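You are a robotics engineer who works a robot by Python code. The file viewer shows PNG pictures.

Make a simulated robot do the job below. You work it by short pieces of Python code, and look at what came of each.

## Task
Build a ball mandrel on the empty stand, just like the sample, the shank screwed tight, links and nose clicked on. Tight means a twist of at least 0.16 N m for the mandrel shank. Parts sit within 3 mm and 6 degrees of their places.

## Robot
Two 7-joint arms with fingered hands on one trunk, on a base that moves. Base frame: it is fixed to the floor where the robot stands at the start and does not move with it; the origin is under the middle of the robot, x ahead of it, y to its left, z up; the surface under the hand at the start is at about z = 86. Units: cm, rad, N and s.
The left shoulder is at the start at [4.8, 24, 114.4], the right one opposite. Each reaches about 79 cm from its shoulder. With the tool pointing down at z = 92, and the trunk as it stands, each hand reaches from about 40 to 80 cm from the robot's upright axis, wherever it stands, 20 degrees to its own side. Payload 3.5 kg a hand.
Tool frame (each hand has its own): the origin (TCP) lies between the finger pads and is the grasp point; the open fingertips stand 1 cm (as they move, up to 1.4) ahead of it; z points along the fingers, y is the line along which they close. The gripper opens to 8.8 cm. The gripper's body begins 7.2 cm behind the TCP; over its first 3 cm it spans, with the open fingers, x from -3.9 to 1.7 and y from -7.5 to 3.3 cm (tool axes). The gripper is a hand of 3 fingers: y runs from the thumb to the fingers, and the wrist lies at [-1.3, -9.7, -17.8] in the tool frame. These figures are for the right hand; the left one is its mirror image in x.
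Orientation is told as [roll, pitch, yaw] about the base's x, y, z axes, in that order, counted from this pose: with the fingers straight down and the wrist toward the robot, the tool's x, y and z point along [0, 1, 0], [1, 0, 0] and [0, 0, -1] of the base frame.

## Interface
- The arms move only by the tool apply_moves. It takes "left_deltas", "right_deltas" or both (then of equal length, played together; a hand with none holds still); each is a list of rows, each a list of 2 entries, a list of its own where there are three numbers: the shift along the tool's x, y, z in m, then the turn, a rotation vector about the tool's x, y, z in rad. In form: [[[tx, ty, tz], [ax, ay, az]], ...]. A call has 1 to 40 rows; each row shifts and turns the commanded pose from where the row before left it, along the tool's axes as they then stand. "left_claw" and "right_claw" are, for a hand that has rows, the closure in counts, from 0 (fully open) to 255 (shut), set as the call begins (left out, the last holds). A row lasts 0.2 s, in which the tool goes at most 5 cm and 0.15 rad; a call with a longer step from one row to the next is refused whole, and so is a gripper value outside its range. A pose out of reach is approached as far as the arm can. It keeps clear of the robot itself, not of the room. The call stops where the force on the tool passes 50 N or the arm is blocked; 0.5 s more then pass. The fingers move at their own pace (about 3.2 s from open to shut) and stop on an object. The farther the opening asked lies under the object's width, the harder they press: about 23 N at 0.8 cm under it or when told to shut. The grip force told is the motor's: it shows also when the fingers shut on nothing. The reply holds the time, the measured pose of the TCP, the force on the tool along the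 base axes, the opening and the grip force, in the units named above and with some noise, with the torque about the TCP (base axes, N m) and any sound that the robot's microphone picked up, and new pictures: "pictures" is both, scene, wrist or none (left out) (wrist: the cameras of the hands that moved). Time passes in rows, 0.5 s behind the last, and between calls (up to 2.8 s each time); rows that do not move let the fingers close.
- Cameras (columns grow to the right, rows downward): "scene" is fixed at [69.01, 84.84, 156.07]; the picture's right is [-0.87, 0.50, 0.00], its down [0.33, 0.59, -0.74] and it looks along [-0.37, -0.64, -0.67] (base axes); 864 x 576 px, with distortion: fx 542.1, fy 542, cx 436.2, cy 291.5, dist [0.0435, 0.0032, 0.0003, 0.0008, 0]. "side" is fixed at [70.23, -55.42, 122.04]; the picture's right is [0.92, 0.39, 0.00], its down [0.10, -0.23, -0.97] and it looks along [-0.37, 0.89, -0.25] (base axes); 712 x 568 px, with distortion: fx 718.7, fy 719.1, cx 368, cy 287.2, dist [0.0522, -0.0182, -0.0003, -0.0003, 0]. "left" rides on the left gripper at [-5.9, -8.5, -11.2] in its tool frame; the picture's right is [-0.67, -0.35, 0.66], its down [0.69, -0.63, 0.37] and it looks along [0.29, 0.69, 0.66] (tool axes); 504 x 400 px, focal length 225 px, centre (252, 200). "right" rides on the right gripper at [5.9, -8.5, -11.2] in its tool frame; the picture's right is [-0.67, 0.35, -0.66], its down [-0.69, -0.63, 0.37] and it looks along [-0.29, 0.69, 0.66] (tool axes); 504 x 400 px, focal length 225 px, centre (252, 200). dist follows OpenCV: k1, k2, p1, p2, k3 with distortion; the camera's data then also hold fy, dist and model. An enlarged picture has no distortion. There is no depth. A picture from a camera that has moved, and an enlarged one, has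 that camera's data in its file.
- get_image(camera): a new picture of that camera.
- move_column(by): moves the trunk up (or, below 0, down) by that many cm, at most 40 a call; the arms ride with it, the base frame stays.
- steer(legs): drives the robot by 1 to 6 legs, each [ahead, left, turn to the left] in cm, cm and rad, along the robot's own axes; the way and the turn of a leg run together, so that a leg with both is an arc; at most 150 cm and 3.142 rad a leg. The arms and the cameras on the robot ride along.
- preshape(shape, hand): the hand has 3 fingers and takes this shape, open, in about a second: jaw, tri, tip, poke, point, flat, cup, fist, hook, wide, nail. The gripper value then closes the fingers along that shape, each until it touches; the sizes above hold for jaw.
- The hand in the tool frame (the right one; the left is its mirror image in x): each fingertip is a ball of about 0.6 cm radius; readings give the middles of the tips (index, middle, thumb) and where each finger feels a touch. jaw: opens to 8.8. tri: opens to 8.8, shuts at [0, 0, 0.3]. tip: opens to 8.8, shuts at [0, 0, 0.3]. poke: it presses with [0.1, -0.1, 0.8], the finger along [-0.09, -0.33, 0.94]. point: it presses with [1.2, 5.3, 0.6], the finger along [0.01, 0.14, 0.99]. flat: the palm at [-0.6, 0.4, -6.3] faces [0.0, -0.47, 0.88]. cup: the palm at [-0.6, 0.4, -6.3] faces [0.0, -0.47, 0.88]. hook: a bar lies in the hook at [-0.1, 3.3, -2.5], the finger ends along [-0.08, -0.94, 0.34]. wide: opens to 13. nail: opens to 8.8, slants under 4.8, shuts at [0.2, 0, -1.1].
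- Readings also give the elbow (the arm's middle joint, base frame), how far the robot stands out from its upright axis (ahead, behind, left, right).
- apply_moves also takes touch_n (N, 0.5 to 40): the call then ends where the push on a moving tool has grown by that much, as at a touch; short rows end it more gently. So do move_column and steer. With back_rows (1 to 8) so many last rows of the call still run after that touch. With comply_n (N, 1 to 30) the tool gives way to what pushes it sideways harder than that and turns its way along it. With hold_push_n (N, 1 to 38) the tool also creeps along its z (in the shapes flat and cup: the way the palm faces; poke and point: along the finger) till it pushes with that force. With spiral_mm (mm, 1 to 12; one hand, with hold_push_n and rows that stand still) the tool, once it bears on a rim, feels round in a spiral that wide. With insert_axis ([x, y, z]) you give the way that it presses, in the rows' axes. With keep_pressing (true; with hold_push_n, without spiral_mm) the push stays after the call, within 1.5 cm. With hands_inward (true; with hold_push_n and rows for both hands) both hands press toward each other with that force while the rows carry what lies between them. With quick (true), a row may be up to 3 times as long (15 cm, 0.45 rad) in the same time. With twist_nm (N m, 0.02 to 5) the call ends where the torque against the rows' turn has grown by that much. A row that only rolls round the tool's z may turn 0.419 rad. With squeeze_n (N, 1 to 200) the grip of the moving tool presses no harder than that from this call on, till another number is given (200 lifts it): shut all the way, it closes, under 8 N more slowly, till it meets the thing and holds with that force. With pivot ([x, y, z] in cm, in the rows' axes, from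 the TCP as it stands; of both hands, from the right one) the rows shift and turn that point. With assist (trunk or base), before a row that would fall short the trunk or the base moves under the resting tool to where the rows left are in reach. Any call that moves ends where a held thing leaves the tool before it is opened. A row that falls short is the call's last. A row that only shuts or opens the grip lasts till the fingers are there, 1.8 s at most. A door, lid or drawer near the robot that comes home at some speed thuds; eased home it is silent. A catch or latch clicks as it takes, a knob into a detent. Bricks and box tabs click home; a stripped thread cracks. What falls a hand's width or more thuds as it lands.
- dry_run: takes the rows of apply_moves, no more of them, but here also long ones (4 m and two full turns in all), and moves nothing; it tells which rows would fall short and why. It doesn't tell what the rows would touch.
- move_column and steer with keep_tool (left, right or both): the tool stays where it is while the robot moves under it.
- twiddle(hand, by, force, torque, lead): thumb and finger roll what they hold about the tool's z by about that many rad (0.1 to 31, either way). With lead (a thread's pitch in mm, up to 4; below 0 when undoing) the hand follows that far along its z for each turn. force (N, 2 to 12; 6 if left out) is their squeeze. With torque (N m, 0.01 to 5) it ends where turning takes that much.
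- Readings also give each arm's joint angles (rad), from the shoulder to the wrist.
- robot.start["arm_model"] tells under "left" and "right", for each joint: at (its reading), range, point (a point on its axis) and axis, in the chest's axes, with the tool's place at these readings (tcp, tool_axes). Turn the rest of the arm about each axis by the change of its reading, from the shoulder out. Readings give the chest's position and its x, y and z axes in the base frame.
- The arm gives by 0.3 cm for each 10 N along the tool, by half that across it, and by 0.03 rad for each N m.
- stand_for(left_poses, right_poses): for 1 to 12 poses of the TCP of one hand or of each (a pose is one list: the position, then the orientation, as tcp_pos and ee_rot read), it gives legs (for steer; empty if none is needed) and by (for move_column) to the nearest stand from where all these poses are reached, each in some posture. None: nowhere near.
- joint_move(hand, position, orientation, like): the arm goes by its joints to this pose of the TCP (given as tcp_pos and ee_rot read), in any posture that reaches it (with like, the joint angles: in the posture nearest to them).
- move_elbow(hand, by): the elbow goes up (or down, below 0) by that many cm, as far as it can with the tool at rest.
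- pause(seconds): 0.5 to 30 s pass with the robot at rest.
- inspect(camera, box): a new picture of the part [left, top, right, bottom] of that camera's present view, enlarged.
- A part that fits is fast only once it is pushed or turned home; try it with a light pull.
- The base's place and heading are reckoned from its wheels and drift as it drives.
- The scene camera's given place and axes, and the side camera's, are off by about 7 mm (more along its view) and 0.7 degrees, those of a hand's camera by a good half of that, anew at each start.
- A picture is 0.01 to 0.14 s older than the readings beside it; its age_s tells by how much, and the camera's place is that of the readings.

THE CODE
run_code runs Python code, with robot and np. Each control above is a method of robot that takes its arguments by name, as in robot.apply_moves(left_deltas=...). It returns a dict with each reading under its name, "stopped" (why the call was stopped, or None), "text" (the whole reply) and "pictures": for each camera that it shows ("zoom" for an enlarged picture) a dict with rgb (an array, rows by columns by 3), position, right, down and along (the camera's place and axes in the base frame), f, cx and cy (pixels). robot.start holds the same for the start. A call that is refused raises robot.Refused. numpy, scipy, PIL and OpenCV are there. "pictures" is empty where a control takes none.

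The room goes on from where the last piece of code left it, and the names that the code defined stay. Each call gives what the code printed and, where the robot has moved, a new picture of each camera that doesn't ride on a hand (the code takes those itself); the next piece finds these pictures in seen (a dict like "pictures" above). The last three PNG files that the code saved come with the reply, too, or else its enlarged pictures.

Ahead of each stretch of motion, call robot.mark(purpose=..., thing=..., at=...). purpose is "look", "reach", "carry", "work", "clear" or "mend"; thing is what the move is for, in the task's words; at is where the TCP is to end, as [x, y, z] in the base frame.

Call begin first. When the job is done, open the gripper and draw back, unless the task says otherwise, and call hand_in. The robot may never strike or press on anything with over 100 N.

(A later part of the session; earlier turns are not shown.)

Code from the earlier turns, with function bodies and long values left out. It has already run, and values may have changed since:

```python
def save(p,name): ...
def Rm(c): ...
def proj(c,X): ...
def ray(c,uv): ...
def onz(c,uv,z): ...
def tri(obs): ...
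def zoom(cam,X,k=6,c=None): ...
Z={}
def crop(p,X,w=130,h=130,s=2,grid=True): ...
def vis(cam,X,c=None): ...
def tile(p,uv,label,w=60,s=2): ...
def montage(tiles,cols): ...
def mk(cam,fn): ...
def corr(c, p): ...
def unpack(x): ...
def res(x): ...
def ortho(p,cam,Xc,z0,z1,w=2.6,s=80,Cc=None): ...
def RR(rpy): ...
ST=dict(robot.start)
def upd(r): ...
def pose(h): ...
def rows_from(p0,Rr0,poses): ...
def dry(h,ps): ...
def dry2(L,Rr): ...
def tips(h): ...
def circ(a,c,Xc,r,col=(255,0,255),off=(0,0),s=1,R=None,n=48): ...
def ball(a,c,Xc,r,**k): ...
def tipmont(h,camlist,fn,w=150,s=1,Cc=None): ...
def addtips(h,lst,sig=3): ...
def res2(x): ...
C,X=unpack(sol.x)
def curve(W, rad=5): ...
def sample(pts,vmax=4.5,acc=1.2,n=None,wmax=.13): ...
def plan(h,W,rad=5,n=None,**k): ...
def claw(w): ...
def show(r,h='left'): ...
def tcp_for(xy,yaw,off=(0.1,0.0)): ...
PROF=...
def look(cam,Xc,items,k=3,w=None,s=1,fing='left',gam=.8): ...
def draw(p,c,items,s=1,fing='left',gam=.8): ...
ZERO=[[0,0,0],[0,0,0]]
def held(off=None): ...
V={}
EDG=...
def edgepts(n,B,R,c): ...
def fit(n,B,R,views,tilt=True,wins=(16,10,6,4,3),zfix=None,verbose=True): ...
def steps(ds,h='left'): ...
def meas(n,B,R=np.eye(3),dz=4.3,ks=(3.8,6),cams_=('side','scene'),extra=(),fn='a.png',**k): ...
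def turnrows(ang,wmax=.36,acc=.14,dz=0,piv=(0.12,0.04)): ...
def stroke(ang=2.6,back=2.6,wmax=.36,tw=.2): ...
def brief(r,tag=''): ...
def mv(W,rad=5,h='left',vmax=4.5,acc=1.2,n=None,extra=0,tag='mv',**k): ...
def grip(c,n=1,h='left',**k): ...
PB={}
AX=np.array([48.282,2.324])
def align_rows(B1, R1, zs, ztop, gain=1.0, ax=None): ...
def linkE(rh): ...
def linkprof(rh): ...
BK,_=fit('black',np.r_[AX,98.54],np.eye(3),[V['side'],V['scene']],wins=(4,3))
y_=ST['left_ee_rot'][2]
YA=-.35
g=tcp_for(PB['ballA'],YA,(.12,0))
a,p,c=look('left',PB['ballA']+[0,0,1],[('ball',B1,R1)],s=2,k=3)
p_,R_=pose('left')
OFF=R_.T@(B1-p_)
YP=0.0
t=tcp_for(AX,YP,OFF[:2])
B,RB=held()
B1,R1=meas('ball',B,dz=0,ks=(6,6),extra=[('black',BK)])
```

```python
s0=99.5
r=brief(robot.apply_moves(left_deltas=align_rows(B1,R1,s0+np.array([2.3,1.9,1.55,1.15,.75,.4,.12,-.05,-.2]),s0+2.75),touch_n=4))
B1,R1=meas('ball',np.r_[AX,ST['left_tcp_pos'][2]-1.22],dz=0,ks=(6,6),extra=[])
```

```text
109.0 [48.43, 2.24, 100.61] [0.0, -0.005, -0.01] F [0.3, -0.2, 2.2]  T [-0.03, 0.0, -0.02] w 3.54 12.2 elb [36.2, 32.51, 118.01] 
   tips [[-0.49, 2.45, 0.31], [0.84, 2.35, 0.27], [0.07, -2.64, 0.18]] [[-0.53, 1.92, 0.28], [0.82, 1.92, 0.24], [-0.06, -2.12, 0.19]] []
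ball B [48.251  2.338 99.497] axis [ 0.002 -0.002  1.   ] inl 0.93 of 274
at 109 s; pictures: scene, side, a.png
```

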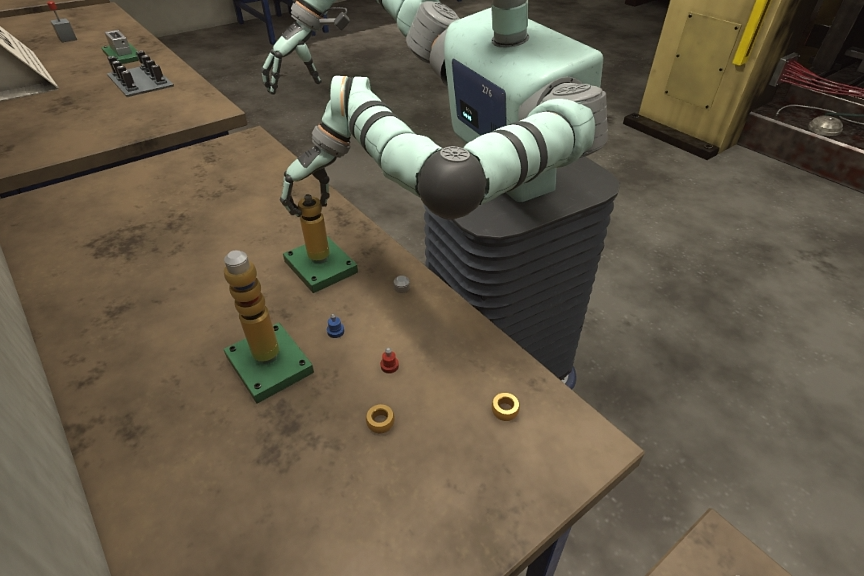

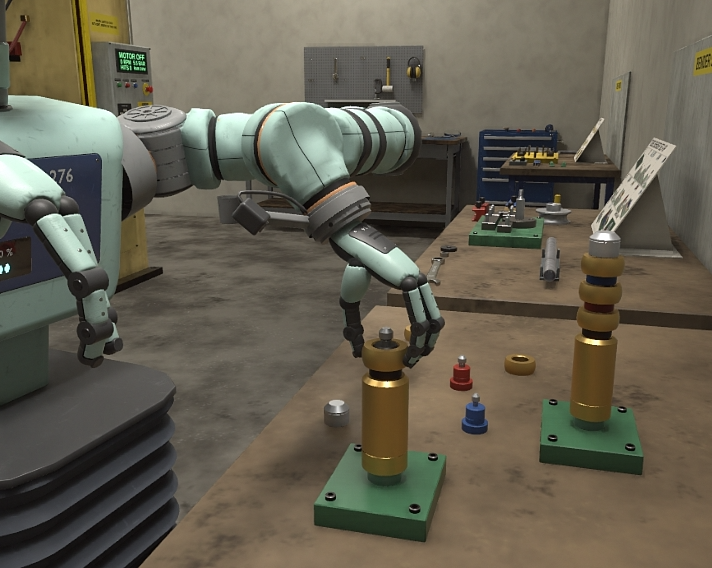

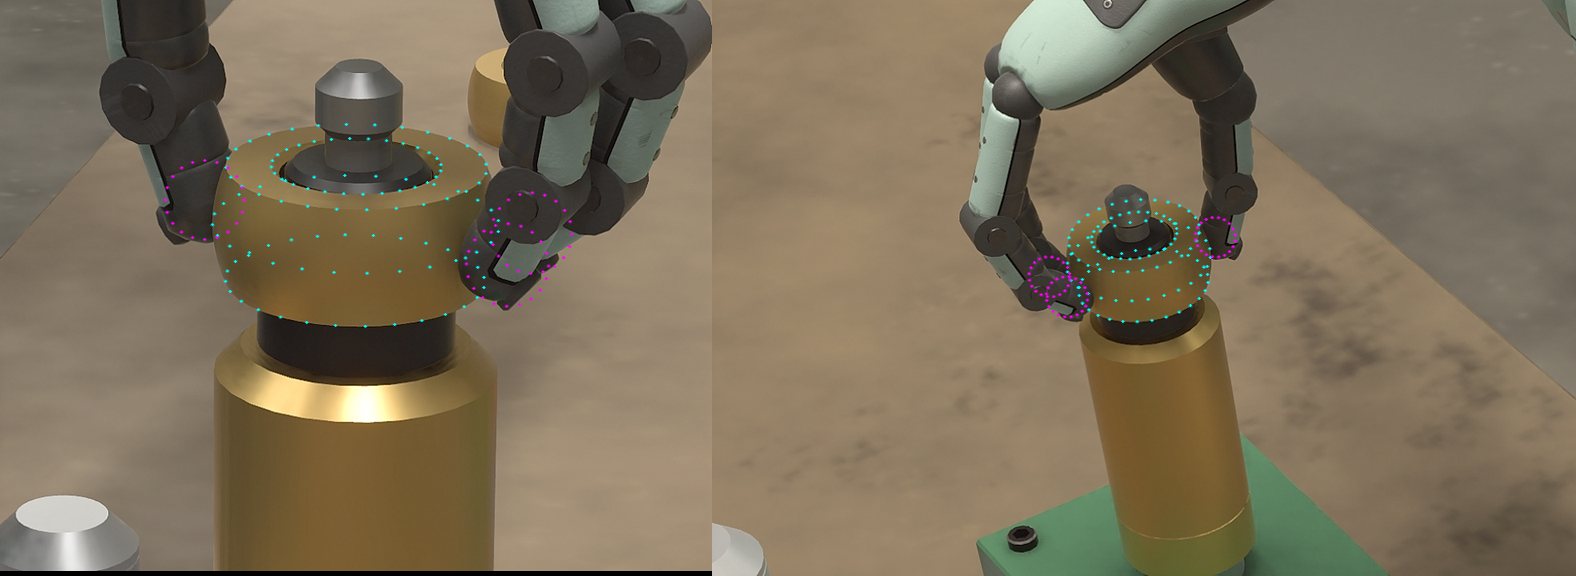

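```python
BA=B1.copy()
p_,R_=pose('left'); y_=ST['left_ee_rot'][2]
robot.mark(purpose='clear',thing='ball',at=[*map(float,p_)])
grip(claw(5.3))
YW=0.0; g=tcp_for(PB['red'],YW,(.1,-.12))
robot.mark(purpose='reach',thing='red link',at=[*map(float,g),88.0])
r=mv([[*p_[:2],107,y_],[*(p_[:2]+[0,11]),106,y_],[*g,97,YW],[*g,88.05,YW]],rad=[3.2,5,5])
a,p,c=look('left',PB['red']+[0,0,2],[('red',PB['red'])],s=2,k=3); save(a,'a.png'); print(g)
```

```text
grip 110.3 [48.31, 2.36, 100.47] [0.0, -0.005, -0.012] F [1.0, -0.3, 0.0] [-0.13, 0.3, 1.57] T [0.03, 0.0, -0.02] w 5.3 0.1 elb [36.28, 32.59, 117.66] 
   tips [[-0.47, 3.22, 0.33], [0.92, 3.25, 0.3], [-0.01, -3.32, 0.21]] None []
mv 114.0 [47.64, 31.91, 88.16] [0.011, -0.002, 0.006] F [-0.2, -0.5, 0.5]  T [0.0, -0.01, 0.0] w 5.29 0.0 elb [17.56, 51.97, 114.3] 
   tips [[-0.47, 3.22, 0.33], [0.91, 3.33, 0.32], [-0.02, -3.28, 0.24]] None []
[47.7   31.918]
at 114 s; pictures: scene, side, a.png
```

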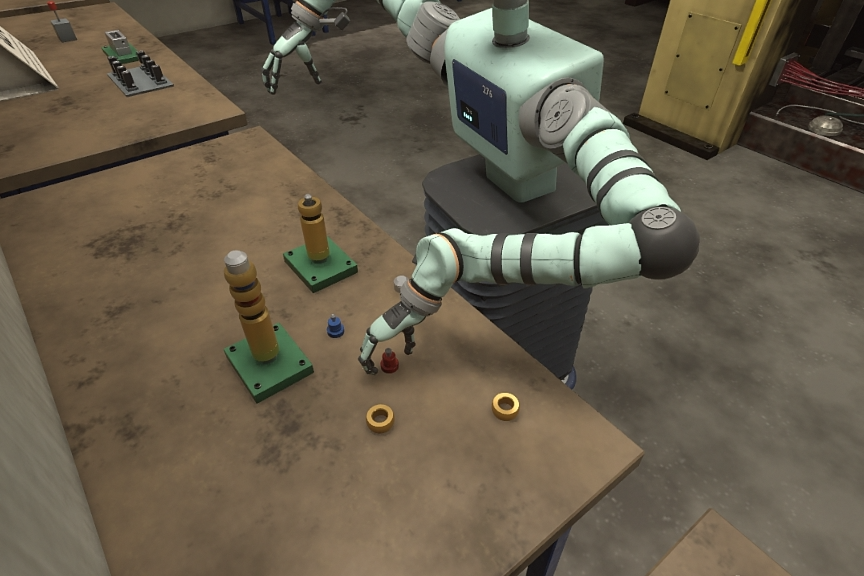

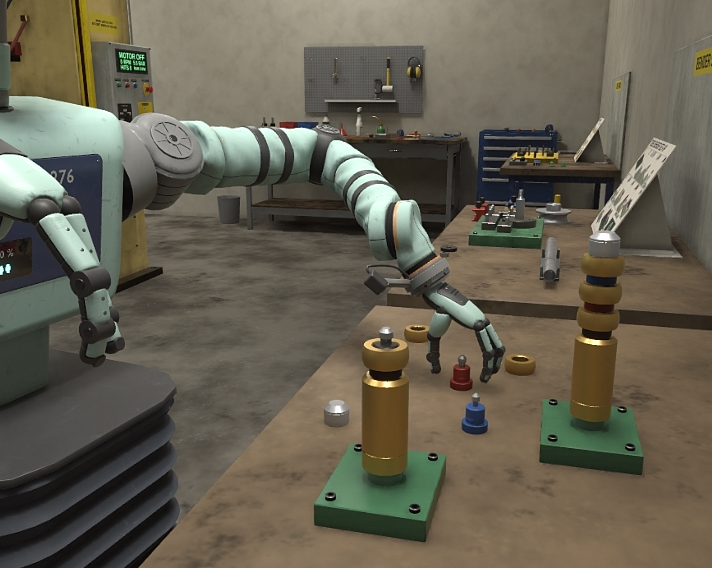

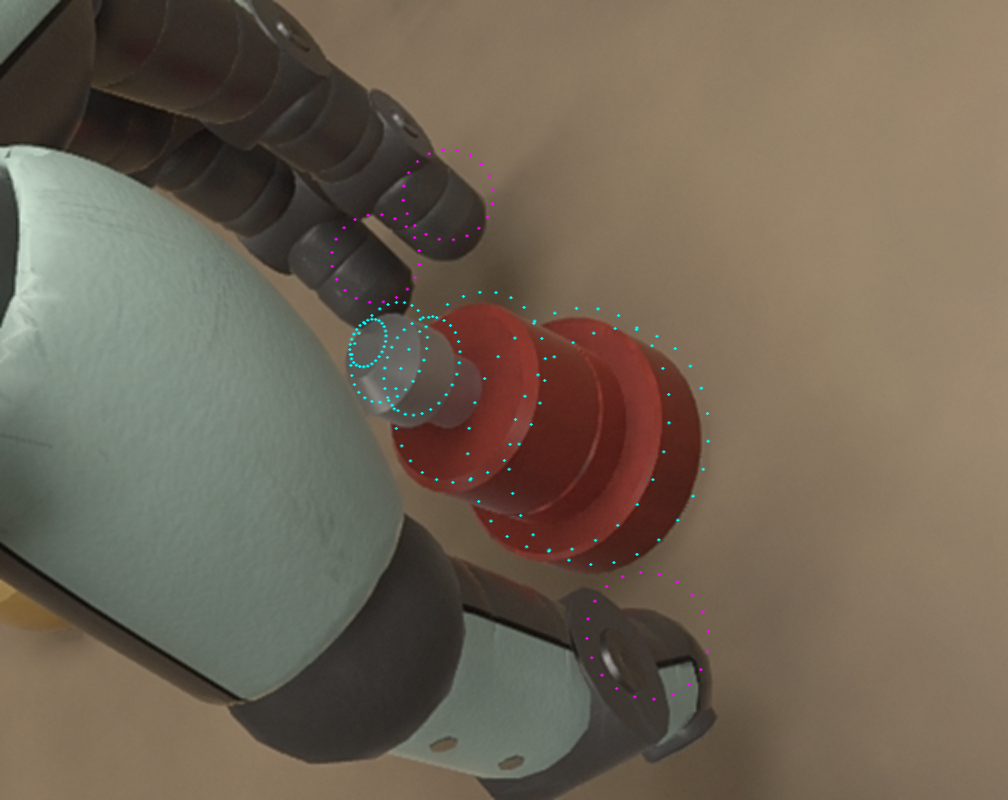

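```python
r=grip(255,squeeze_n=18)
B1,R1=meas('red',PB['red'],dz=2.5,ks=(6,6),wins=(10,6,4,3),fn='b.png')
assert R1[2,2]>.995 and 1<ST['left_grip_width']<2.3 and len(r.get('left_touch') or [])>=3
p_,R_=pose('left'); OFF=R_.T@(B1-p_); print(OFF)
SEAT={'black':98.55,'red':101.42,'blue':104.29,'nose':107.14}
YP=.2; t=tcp_for(AX,YP,OFF[:2])
robot.mark(purpose='carry',thing='red link',at=[*map(float,t),103.5])
r=mv([[*p_[:2],99,YW],[t[0],t[1]+11,109,YP],[*t,109.5,YP],[*t,SEAT['red']+1.5+.6+OFF[2],YP]],rad=[6,5,3.3])
B,RB=held(); print(B)
B1,R1=meas('red',B,dz=1.5,ks=(6,6),extra=[('black',BK)])
```

```text
grip 116.3 [47.64, 31.89, 88.16] [0.012, 0.0, 0.005] F [0.3, -0.3, -0.5] [-0.1, -0.23, 0.2] T [0.03, -0.02, -0.01] w 1.62 12.6 elb [17.56, 51.97, 114.3] 
   tips [[-0.44, 1.27, 0.29], [1.07, 1.12, 0.27], [-0.04, -1.56, 0.18]] [[-0.34, 0.93, 0.29], [0.68, 0.78, 0.24], [-0.05, -1.08, 0.15]] []
red B [47.337 32.04  86.057] axis [0.011 0.005 1.   ] inl 0.86 of 236
[ 0.127 -0.302  2.105]
mv 120.4 [48.56, 2.38, 105.95] [-0.007, 0.003, 0.2] F [-0.2, 0.3, -0.6]  T [0.0, -0.04, 0.0] w 1.3 17.9 elb [36.01, 30.63, 122.87] 
   tips [[-0.58, 1.25, 0.3], [1.01, 1.18, 0.39], [0.1, -1.42, 0.14]] [[-0.36, 0.9, 0.27], [0.72, 0.75, 0.46], [0.05, -1.11, 0.25]] []
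[ 48.235   2.428 103.845]
red B [ 48.353   2.378 103.656] axis [0.034 0.03  0.999] inl 0.76 of 237
at 120 s; pictures: scene, side, b.png, a.png
```

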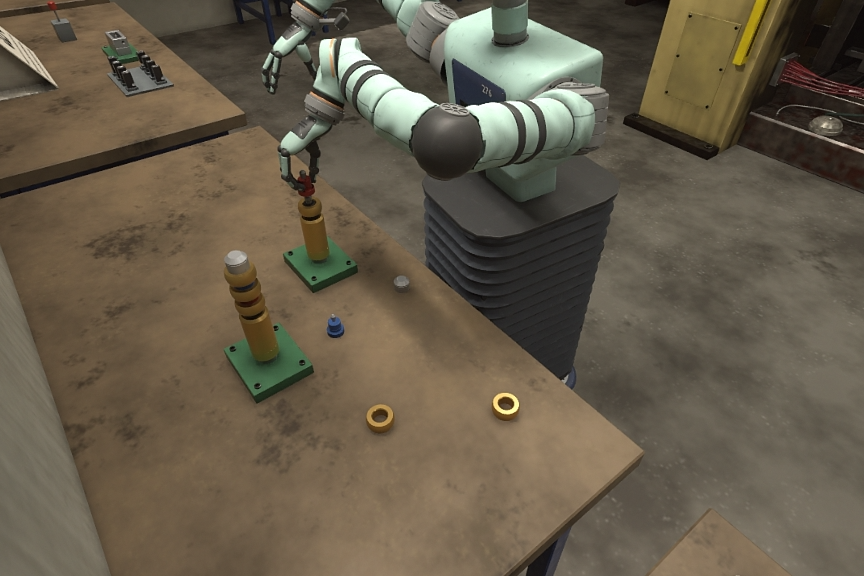

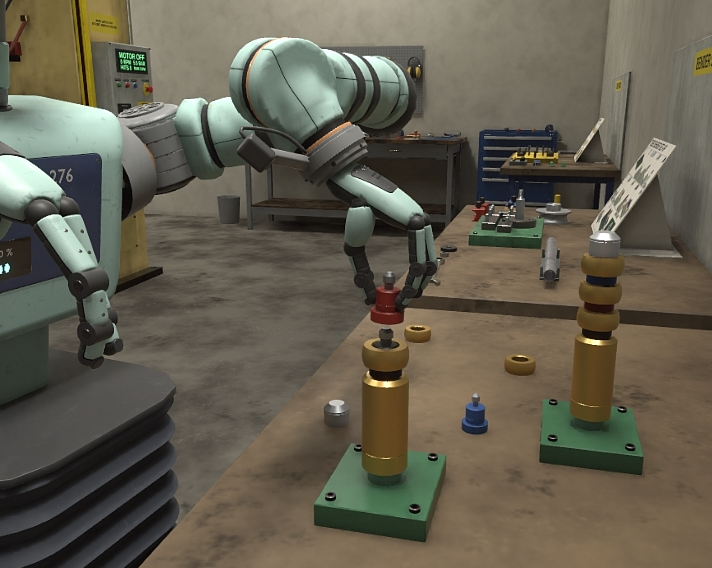

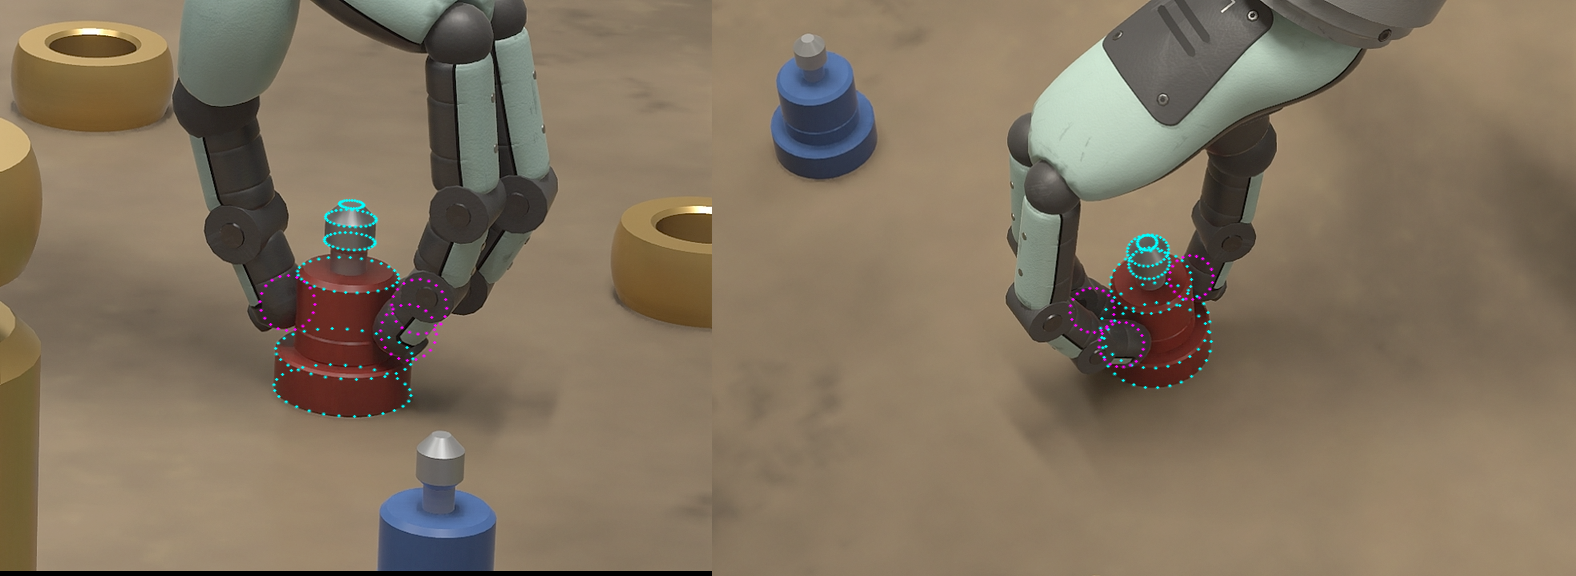

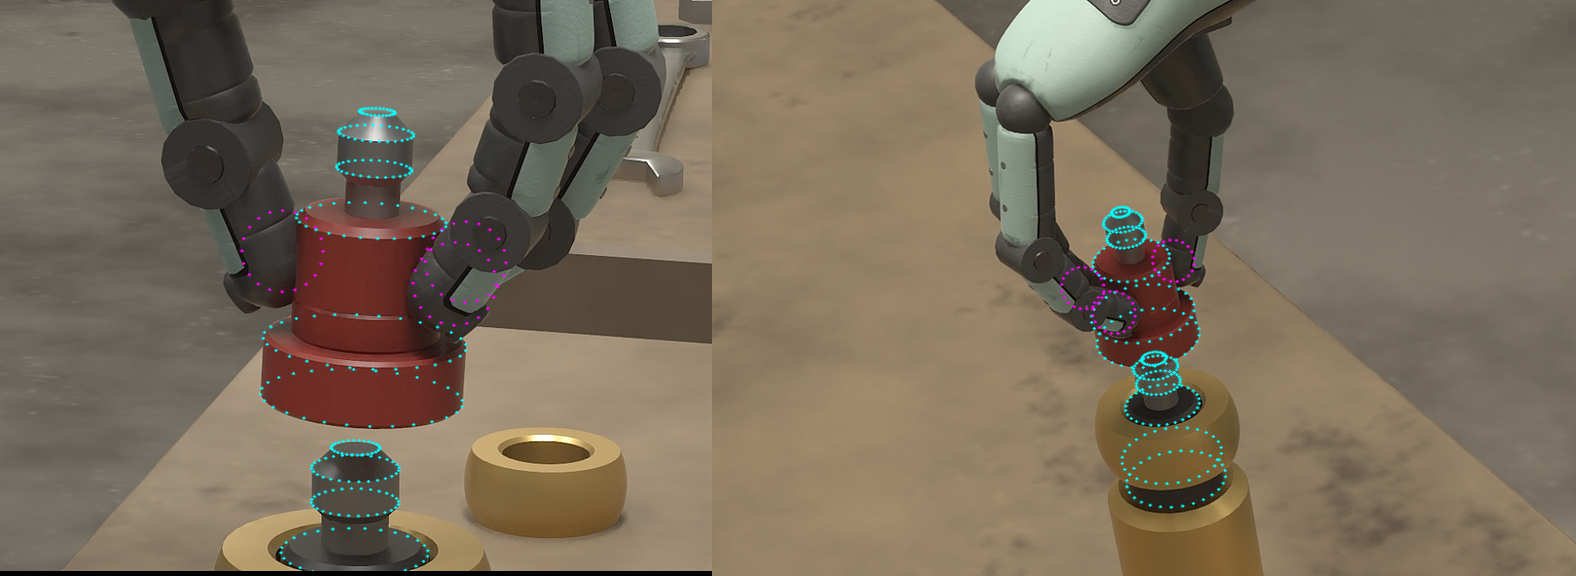

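```python
s0=SEAT['red']
PRESS=np.array([1.4,1.1,.8,.5,.25,.05,-.12,-.28,-.44,-.58,-.72,-.86,-1.0])
robot.mark(purpose='work',thing='red link',at=[*map(float,t),103.4])
r=brief(robot.apply_moves(left_deltas=align_rows(B1,R1,s0+PRESS,s0+1.7),touch_n=19))
B1,R1=meas('red',np.r_[AX,s0],dz=1.5,ks=(6,6),wins=(10,6,4,3))
```

```text
124.3 [48.52, 2.41, 103.49] [0.011, -0.04, 0.199] F [-0.1, 2.1, 3.5]  T [0.0, 0.02, 0.02] w 1.41 17.8 elb [36.44, 30.23, 122.13] 
   tips [[-0.58, 1.25, 0.3], [0.89, 1.14, 0.26], [0.0, -1.5, 0.18]] [[-0.42, 0.95, 0.35], [0.66, 0.78, 0.26], [-0.09, -1.04, 0.16]] ['heard: snap', "stopped in row 15 (left hand): the force on the tool changed by as much as was asked; the commanded pose now lies on the row's line, as far along as the tool got"]
red B [ 48.283   2.346 101.431] axis [ 0.004 -0.008  1.   ] inl 0.77 of 234
at 124 s; pictures: scene, side, a.png
```

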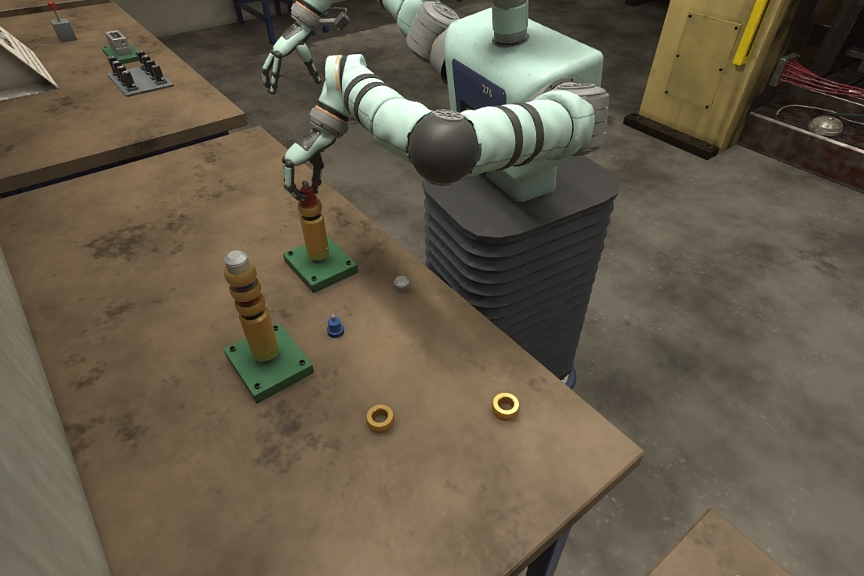

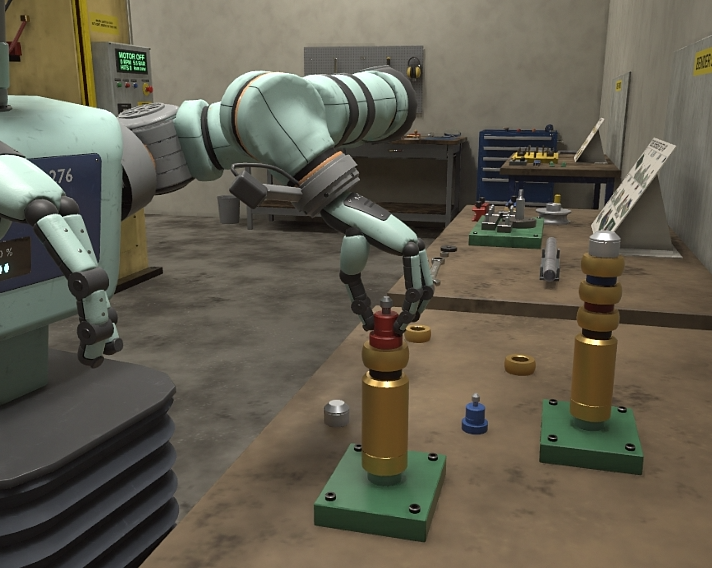

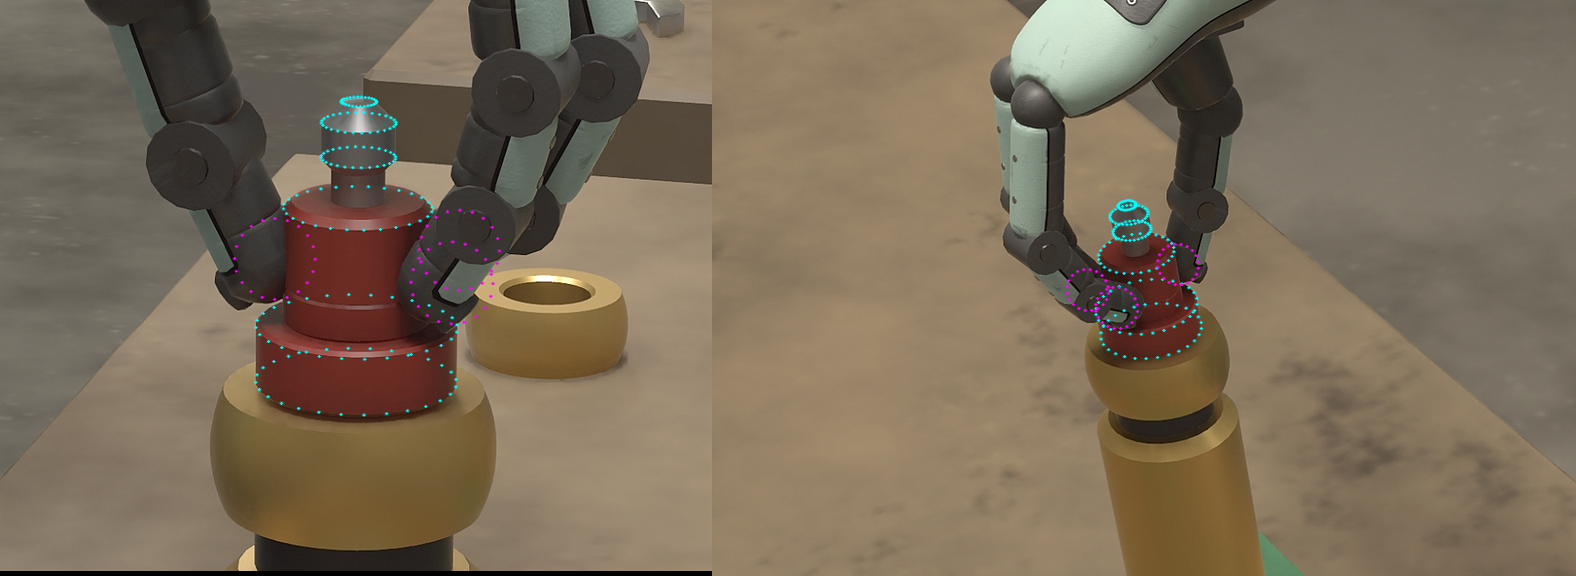

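```python
def pull(n,s0):
    f=max(ST['left_contact_force'][2],0)
    r=brief(robot.apply_moves(left_deltas=steps([[0,0,.13]]*int(4+f/2.6)),touch_n=float(f+4.5)),'pull')
    B1,R1=meas(n,np.r_[AX,s0],dz=1.5,ks=(6,6),wins=(16,10,6,4,3),fn='b.png')
    assert abs(B1[2]-s0)<.08 and r['left_contact_force'][2]<-.5 or r['stopped'] and abs(B1[2]-s0)<.05
    return B1
RD=pull('red',B1[2])
p_,R_=pose('left'); y_=ST['left_ee_rot'][2]
robot.mark(purpose='clear',thing='red link',at=[*map(float,p_)])
grip(claw(3.6))
YW=0.15; g=tcp_for(PB['ballB'],YW,(.1,-.12))
robot.mark(purpose='reach',thing='ball',at=[*map(float,g),87.2])
r=mv([[*p_[:2],110,y_],[*(p_[:2]+[0.5,12]),109,y_],[*g,98,YW],[*g,87.25,YW]],rad=[3.2,6,6],left_claw=claw(5.9))
a,p,c=look('left',PB['ballB']+[0,0,1],[('ball',PB['ballB'])],s=2,k=3); save(a,'a.png'); print(g)
a,p,c=look('side',PB['ballB']+[0,0,1],[('ball',PB['ballB'])],k=6); save(a,'c.png')
```

```text
pull 125.9 [48.37, 2.29, 103.7] [0.011, -0.04, 0.199] F [1.0, 0.1, -4.3]  T [-0.01, -0.02, 0.0] w 1.35 17.9 elb [36.4, 30.15, 122.51] 
   tips [[-0.58, 1.25, 0.3], [0.89, 1.14, 0.26], [0.0, -1.5, 0.18]] [[-0.39, 0.92, 0.26], [0.7, 0.73, 0.29], [-0.12, -1.15, 0.16]] ["stopped in row 5 (left hand): the force on the tool changed by as much as was asked; the commanded pose now lies on the row's line, as far along as the tool got"]
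red B [ 48.281   2.351 101.432] axis [ 0.003 -0.008  1.   ] inl 0.78 of 237
grip 127.2 [48.41, 2.24, 103.75] [0.011, -0.04, 0.199] F [0.0, -0.7, 0.3] [0.02, 0.32, -1.2] T [0.04, 0.01, 0.02] w 3.5 0.0 elb [36.16, 30.14, 122.2] 
   tips [[-0.53, 2.33, 0.4], [0.9, 2.45, 0.42], [-0.02, -2.47, 0.21]] None []
mv 131.7 [53.59, 41.1, 87.42] [0.001, -0.001, 0.155] F [-0.8, 0.4, -0.4]  T [0.02, 0.01, 0.02] w 6.12 0.0 elb [18.42, 51.62, 113.8] 
   tips [[-0.55, 3.49, 0.41], [0.89, 3.49, 0.4], [0.01, -3.6, 0.32]] None []
[53.651 40.941]
at 132 s; pictures: scene, side, b.png, a.png, c.png
```

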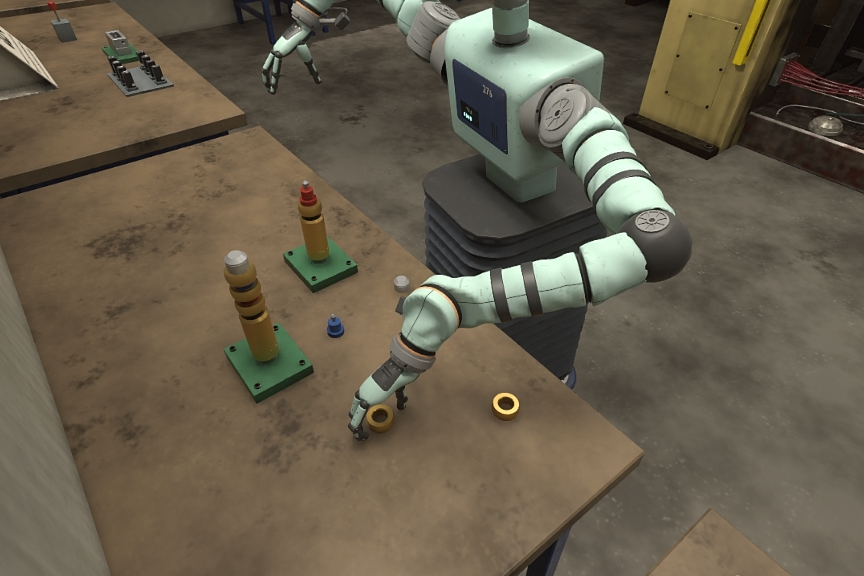

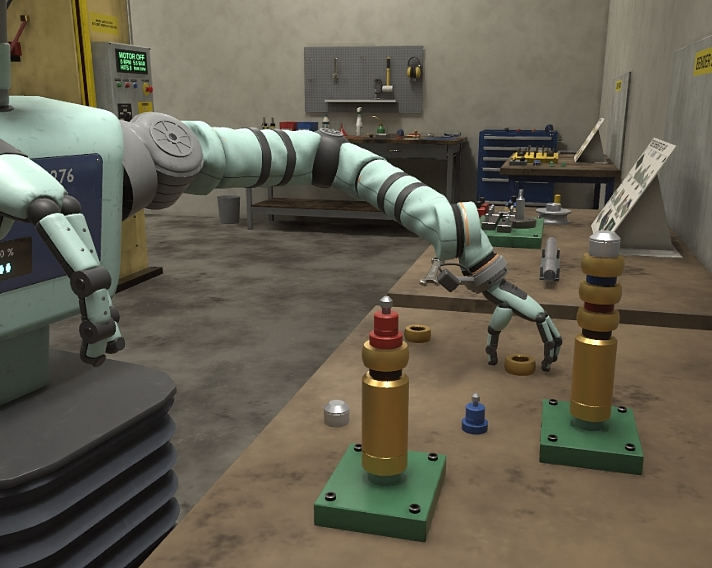

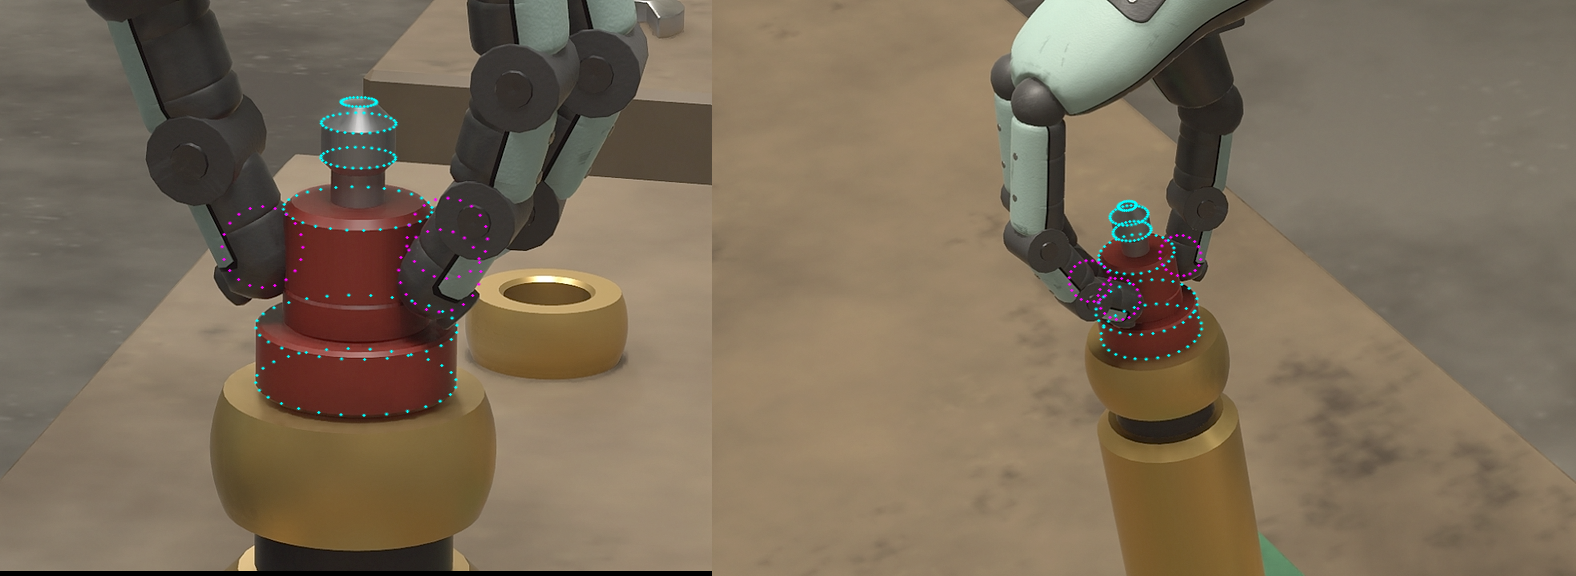

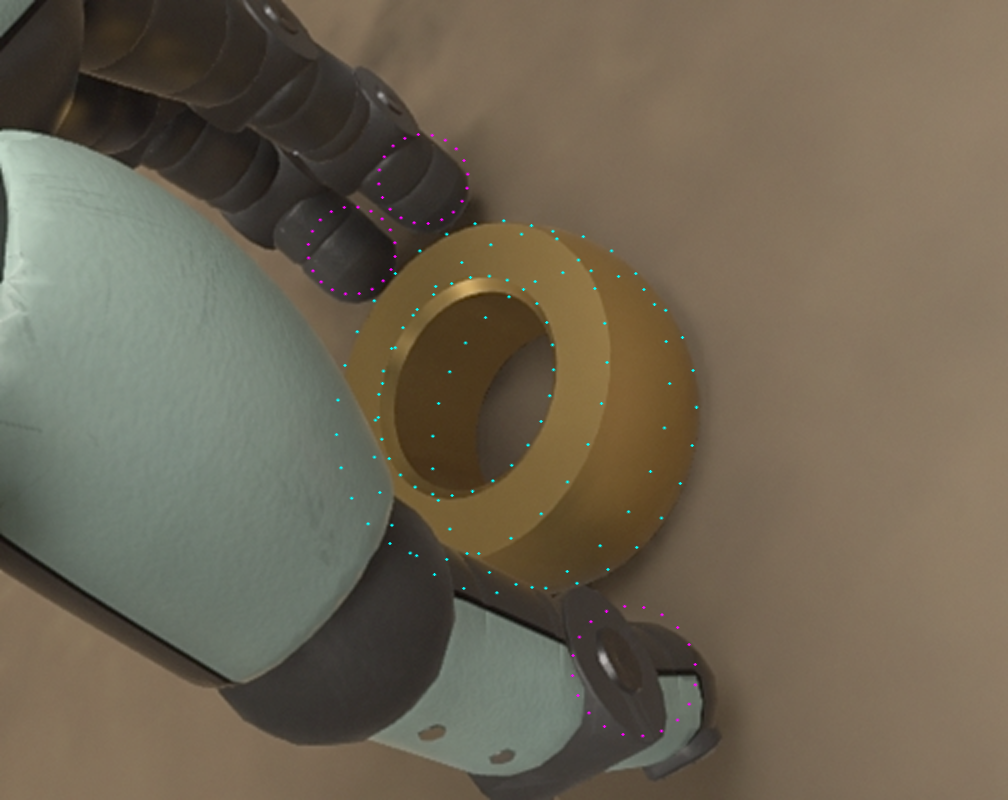

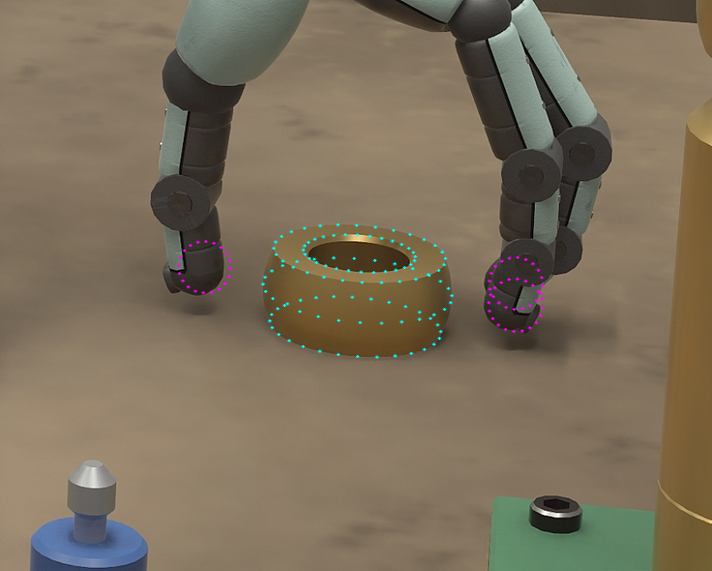

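```python
def close_at(tgt,sq,n=5):
    d=np.array(tgt)-pose('left')[0]
    rows=(steps([d])+[ZERO]*n) if np.linalg.norm(d)>.12 else [ZERO]
    return brief(robot.apply_moves(left_deltas=rows,left_claw=255,squeeze_n=sq),'close')
r=close_at([*g,87.22],12)
B1,R1=meas('ball',PB['ballB'],dz=1.5,ks=(6,6),wins=(10,6,4,3),fn='b.png')
assert R1[2,2]>.995 and 3<ST['left_grip_width']<4.2 and len(r.get('left_touch') or [])>=3
p_,R_=pose('left'); OFF=R_.T@(B1-p_); print(OFF)
YP=.1; t=tcp_for(AX,YP,OFF[:2])
robot.mark(purpose='carry',thing='ball',at=[*map(float,t),103.6])
r=mv([[*p_[:2],99,YW],[t[0],t[1]+13,110.5,YP],[*t,111,YP],[*t,106.15+OFF[2],YP]],rad=[6,6,3.3])
B,RB=held(); print(B)
B1,R1=meas('ball',B,dz=0,ks=(6,6),extra=[('red',RD)])
```

```text
close 133.3 [53.55, 40.95, 87.09] [0.001, -0.001, 0.155] F [-0.6, -0.5, -0.3] [0.04, 0.22, -0.07] T [-0.03, 0.01, 0.0] w 3.75 6.3 elb [18.66, 51.72, 113.57] 
   tips [[-0.5, 2.38, 0.41], [0.83, 2.34, 0.37], [0.0, -2.77, 0.3]] [[-0.36, 1.92, 0.38], [0.68, 2.0, 0.28], [0.05, -2.34, 0.29]] []
ball B [53.279 40.983 85.979] axis [ 0.002 -0.     1.   ] inl 0.94 of 296
[ 0.074 -0.264  1.111]
mv 137.5 [48.39, 2.19, 107.14] [0.001, 0.002, 0.098] F [-0.1, 0.0, -1.8]  T [-0.02, -0.03, 0.0] w 3.44 12.7 elb [35.94, 31.41, 123.49] 
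   tips [[-0.52, 2.22, 0.28], [0.91, 2.23, 0.34], [0.1, -2.59, 0.32]] [[-0.38, 1.94, 0.18], [0.82, 1.86, 0.27], [0.09, -2.25, 0.33]] []
[ 48.118   2.238 106.03 ]
ball B [ 48.315   2.275 105.947] axis [-0.     0.011  1.   ] inl 0.93 of 285
at 138 s; pictures: scene, side, b.png, a.png
```

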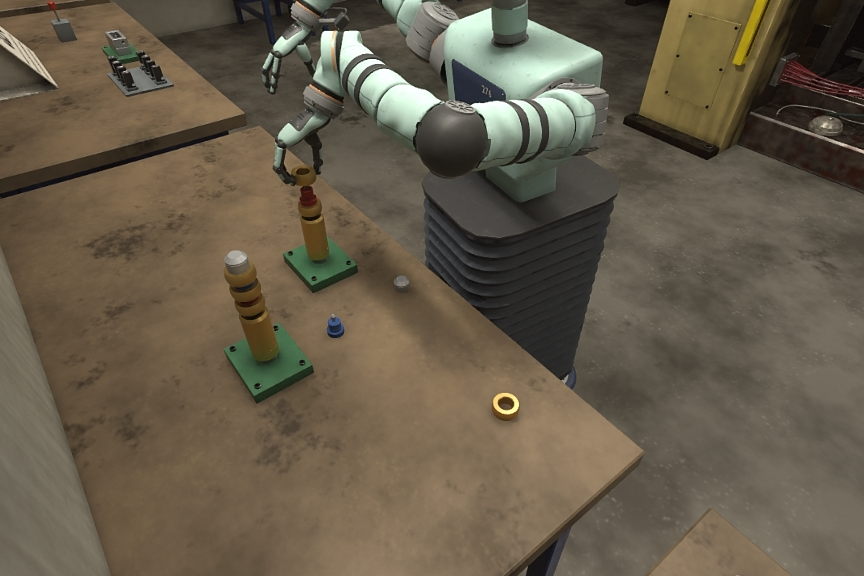

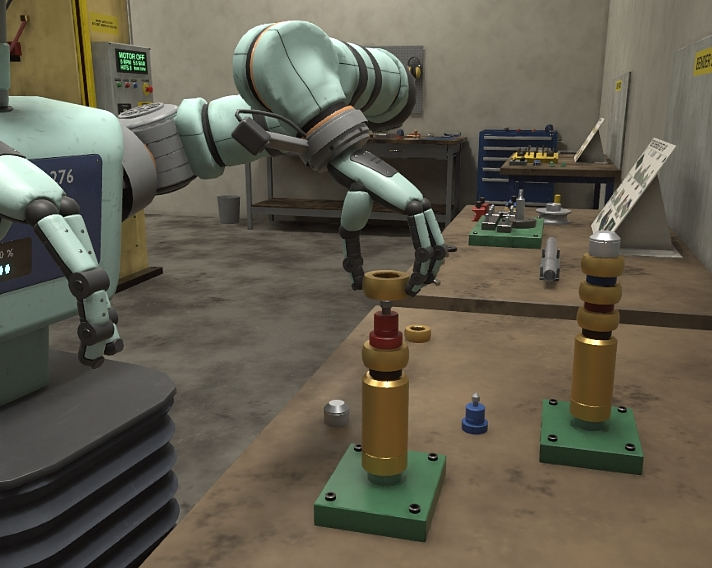

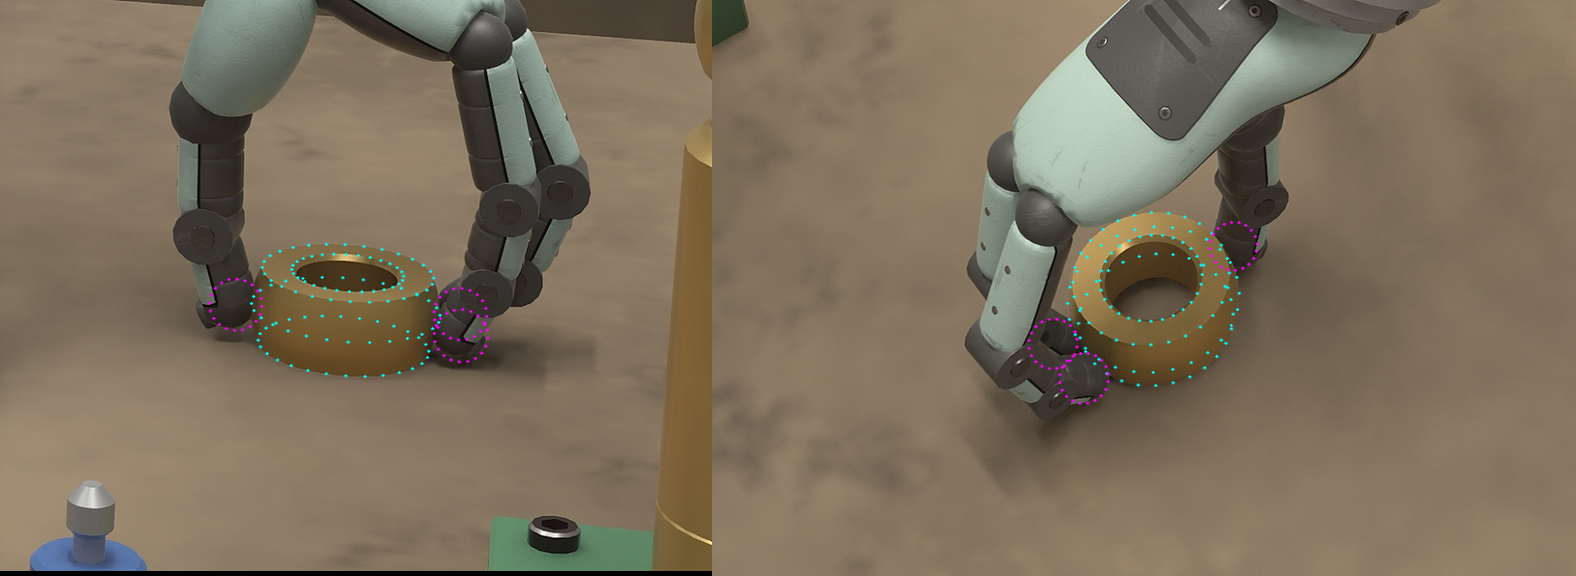

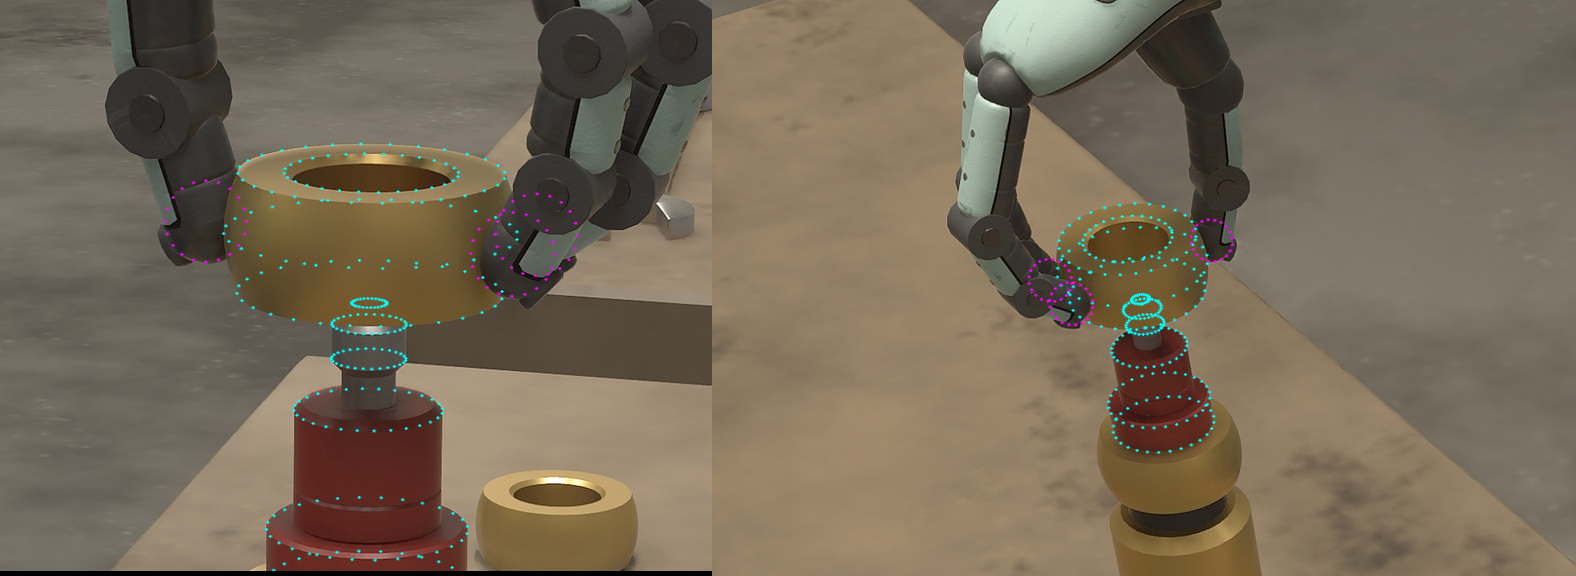

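```python
s0=102.38
r=brief(robot.apply_moves(left_deltas=align_rows(B1,R1,s0+np.array([2.3,1.9,1.55,1.15,.75,.4,.12,-.05,-.2]),s0+2.75),touch_n=4))
B1,R1=meas('ball',np.r_[AX,ST['left_tcp_pos'][2]-1.1],dz=0,ks=(6,6),fn='b.png')
assert abs(B1[2]-s0)<.1
BB=B1.copy()
p_,R_=pose('left'); y_=ST['left_ee_rot'][2]
robot.mark(purpose='clear',thing='ball',at=[*map(float,p_)])
grip(claw(5.3))
YW=-0.15; g=tcp_for(PB['blue'],YW,(.1,-.25))
robot.mark(purpose='reach',thing='blue link',at=[*map(float,g),88.0])
r=mv([[*p_[:2],110,y_],[*(p_[:2]+[1,10]),109,y_],[*g,100,YW],[*g,88.05,YW]],rad=[3.2,5,6])
a,p,c=look('left',PB['blue']+[0,0,2],[('blue',PB['blue'])],s=2,k=3); save(a,'a.png'); print(g)
```

```text
140.1 [48.47, 2.29, 103.56] [0.017, 0.005, 0.097] F [-0.3, 0.0, 0.8]  T [-0.01, -0.03, -0.03] w 3.4 11.9 elb [35.85, 31.2, 121.52] 
   tips [[-0.54, 2.29, 0.34], [0.91, 2.23, 0.34], [-0.01, -2.6, 0.32]] [[-0.41, 1.94, 0.34], [0.8, 1.91, 0.38], [-0.05, -2.18, 0.28]] []
ball B [ 48.257   2.361 102.375] axis [0.003 0.003 1.   ] inl 0.90 of 277
grip 141.3 [48.4, 2.3, 103.43] [0.017, 0.006, 0.097] F [-0.2, 0.4, -0.2] [-0.01, -0.32, 1.02] T [0.0, 0.0, -0.03] w 5.63 0.0 elb [36.17, 31.14, 121.45] 
   tips [[-0.55, 3.15, 0.39], [0.92, 3.21, 0.28], [0.02, -3.46, 0.36]] None []
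mv 145.0 [52.83, 20.25, 88.15] [0.007, -0.006, -0.152] F [-0.5, 0.0, -0.3]  T [0.01, 0.01, -0.03] w 5.63 0.0 elb [26.3, 46.45, 108.19] 
   tips [[-0.55, 3.15, 0.39], [0.92, 3.21, 0.28], [0.02, -3.46, 0.36]] None []
[52.621 20.188]
at 145 s; pictures: scene, side, b.png, a.png
```

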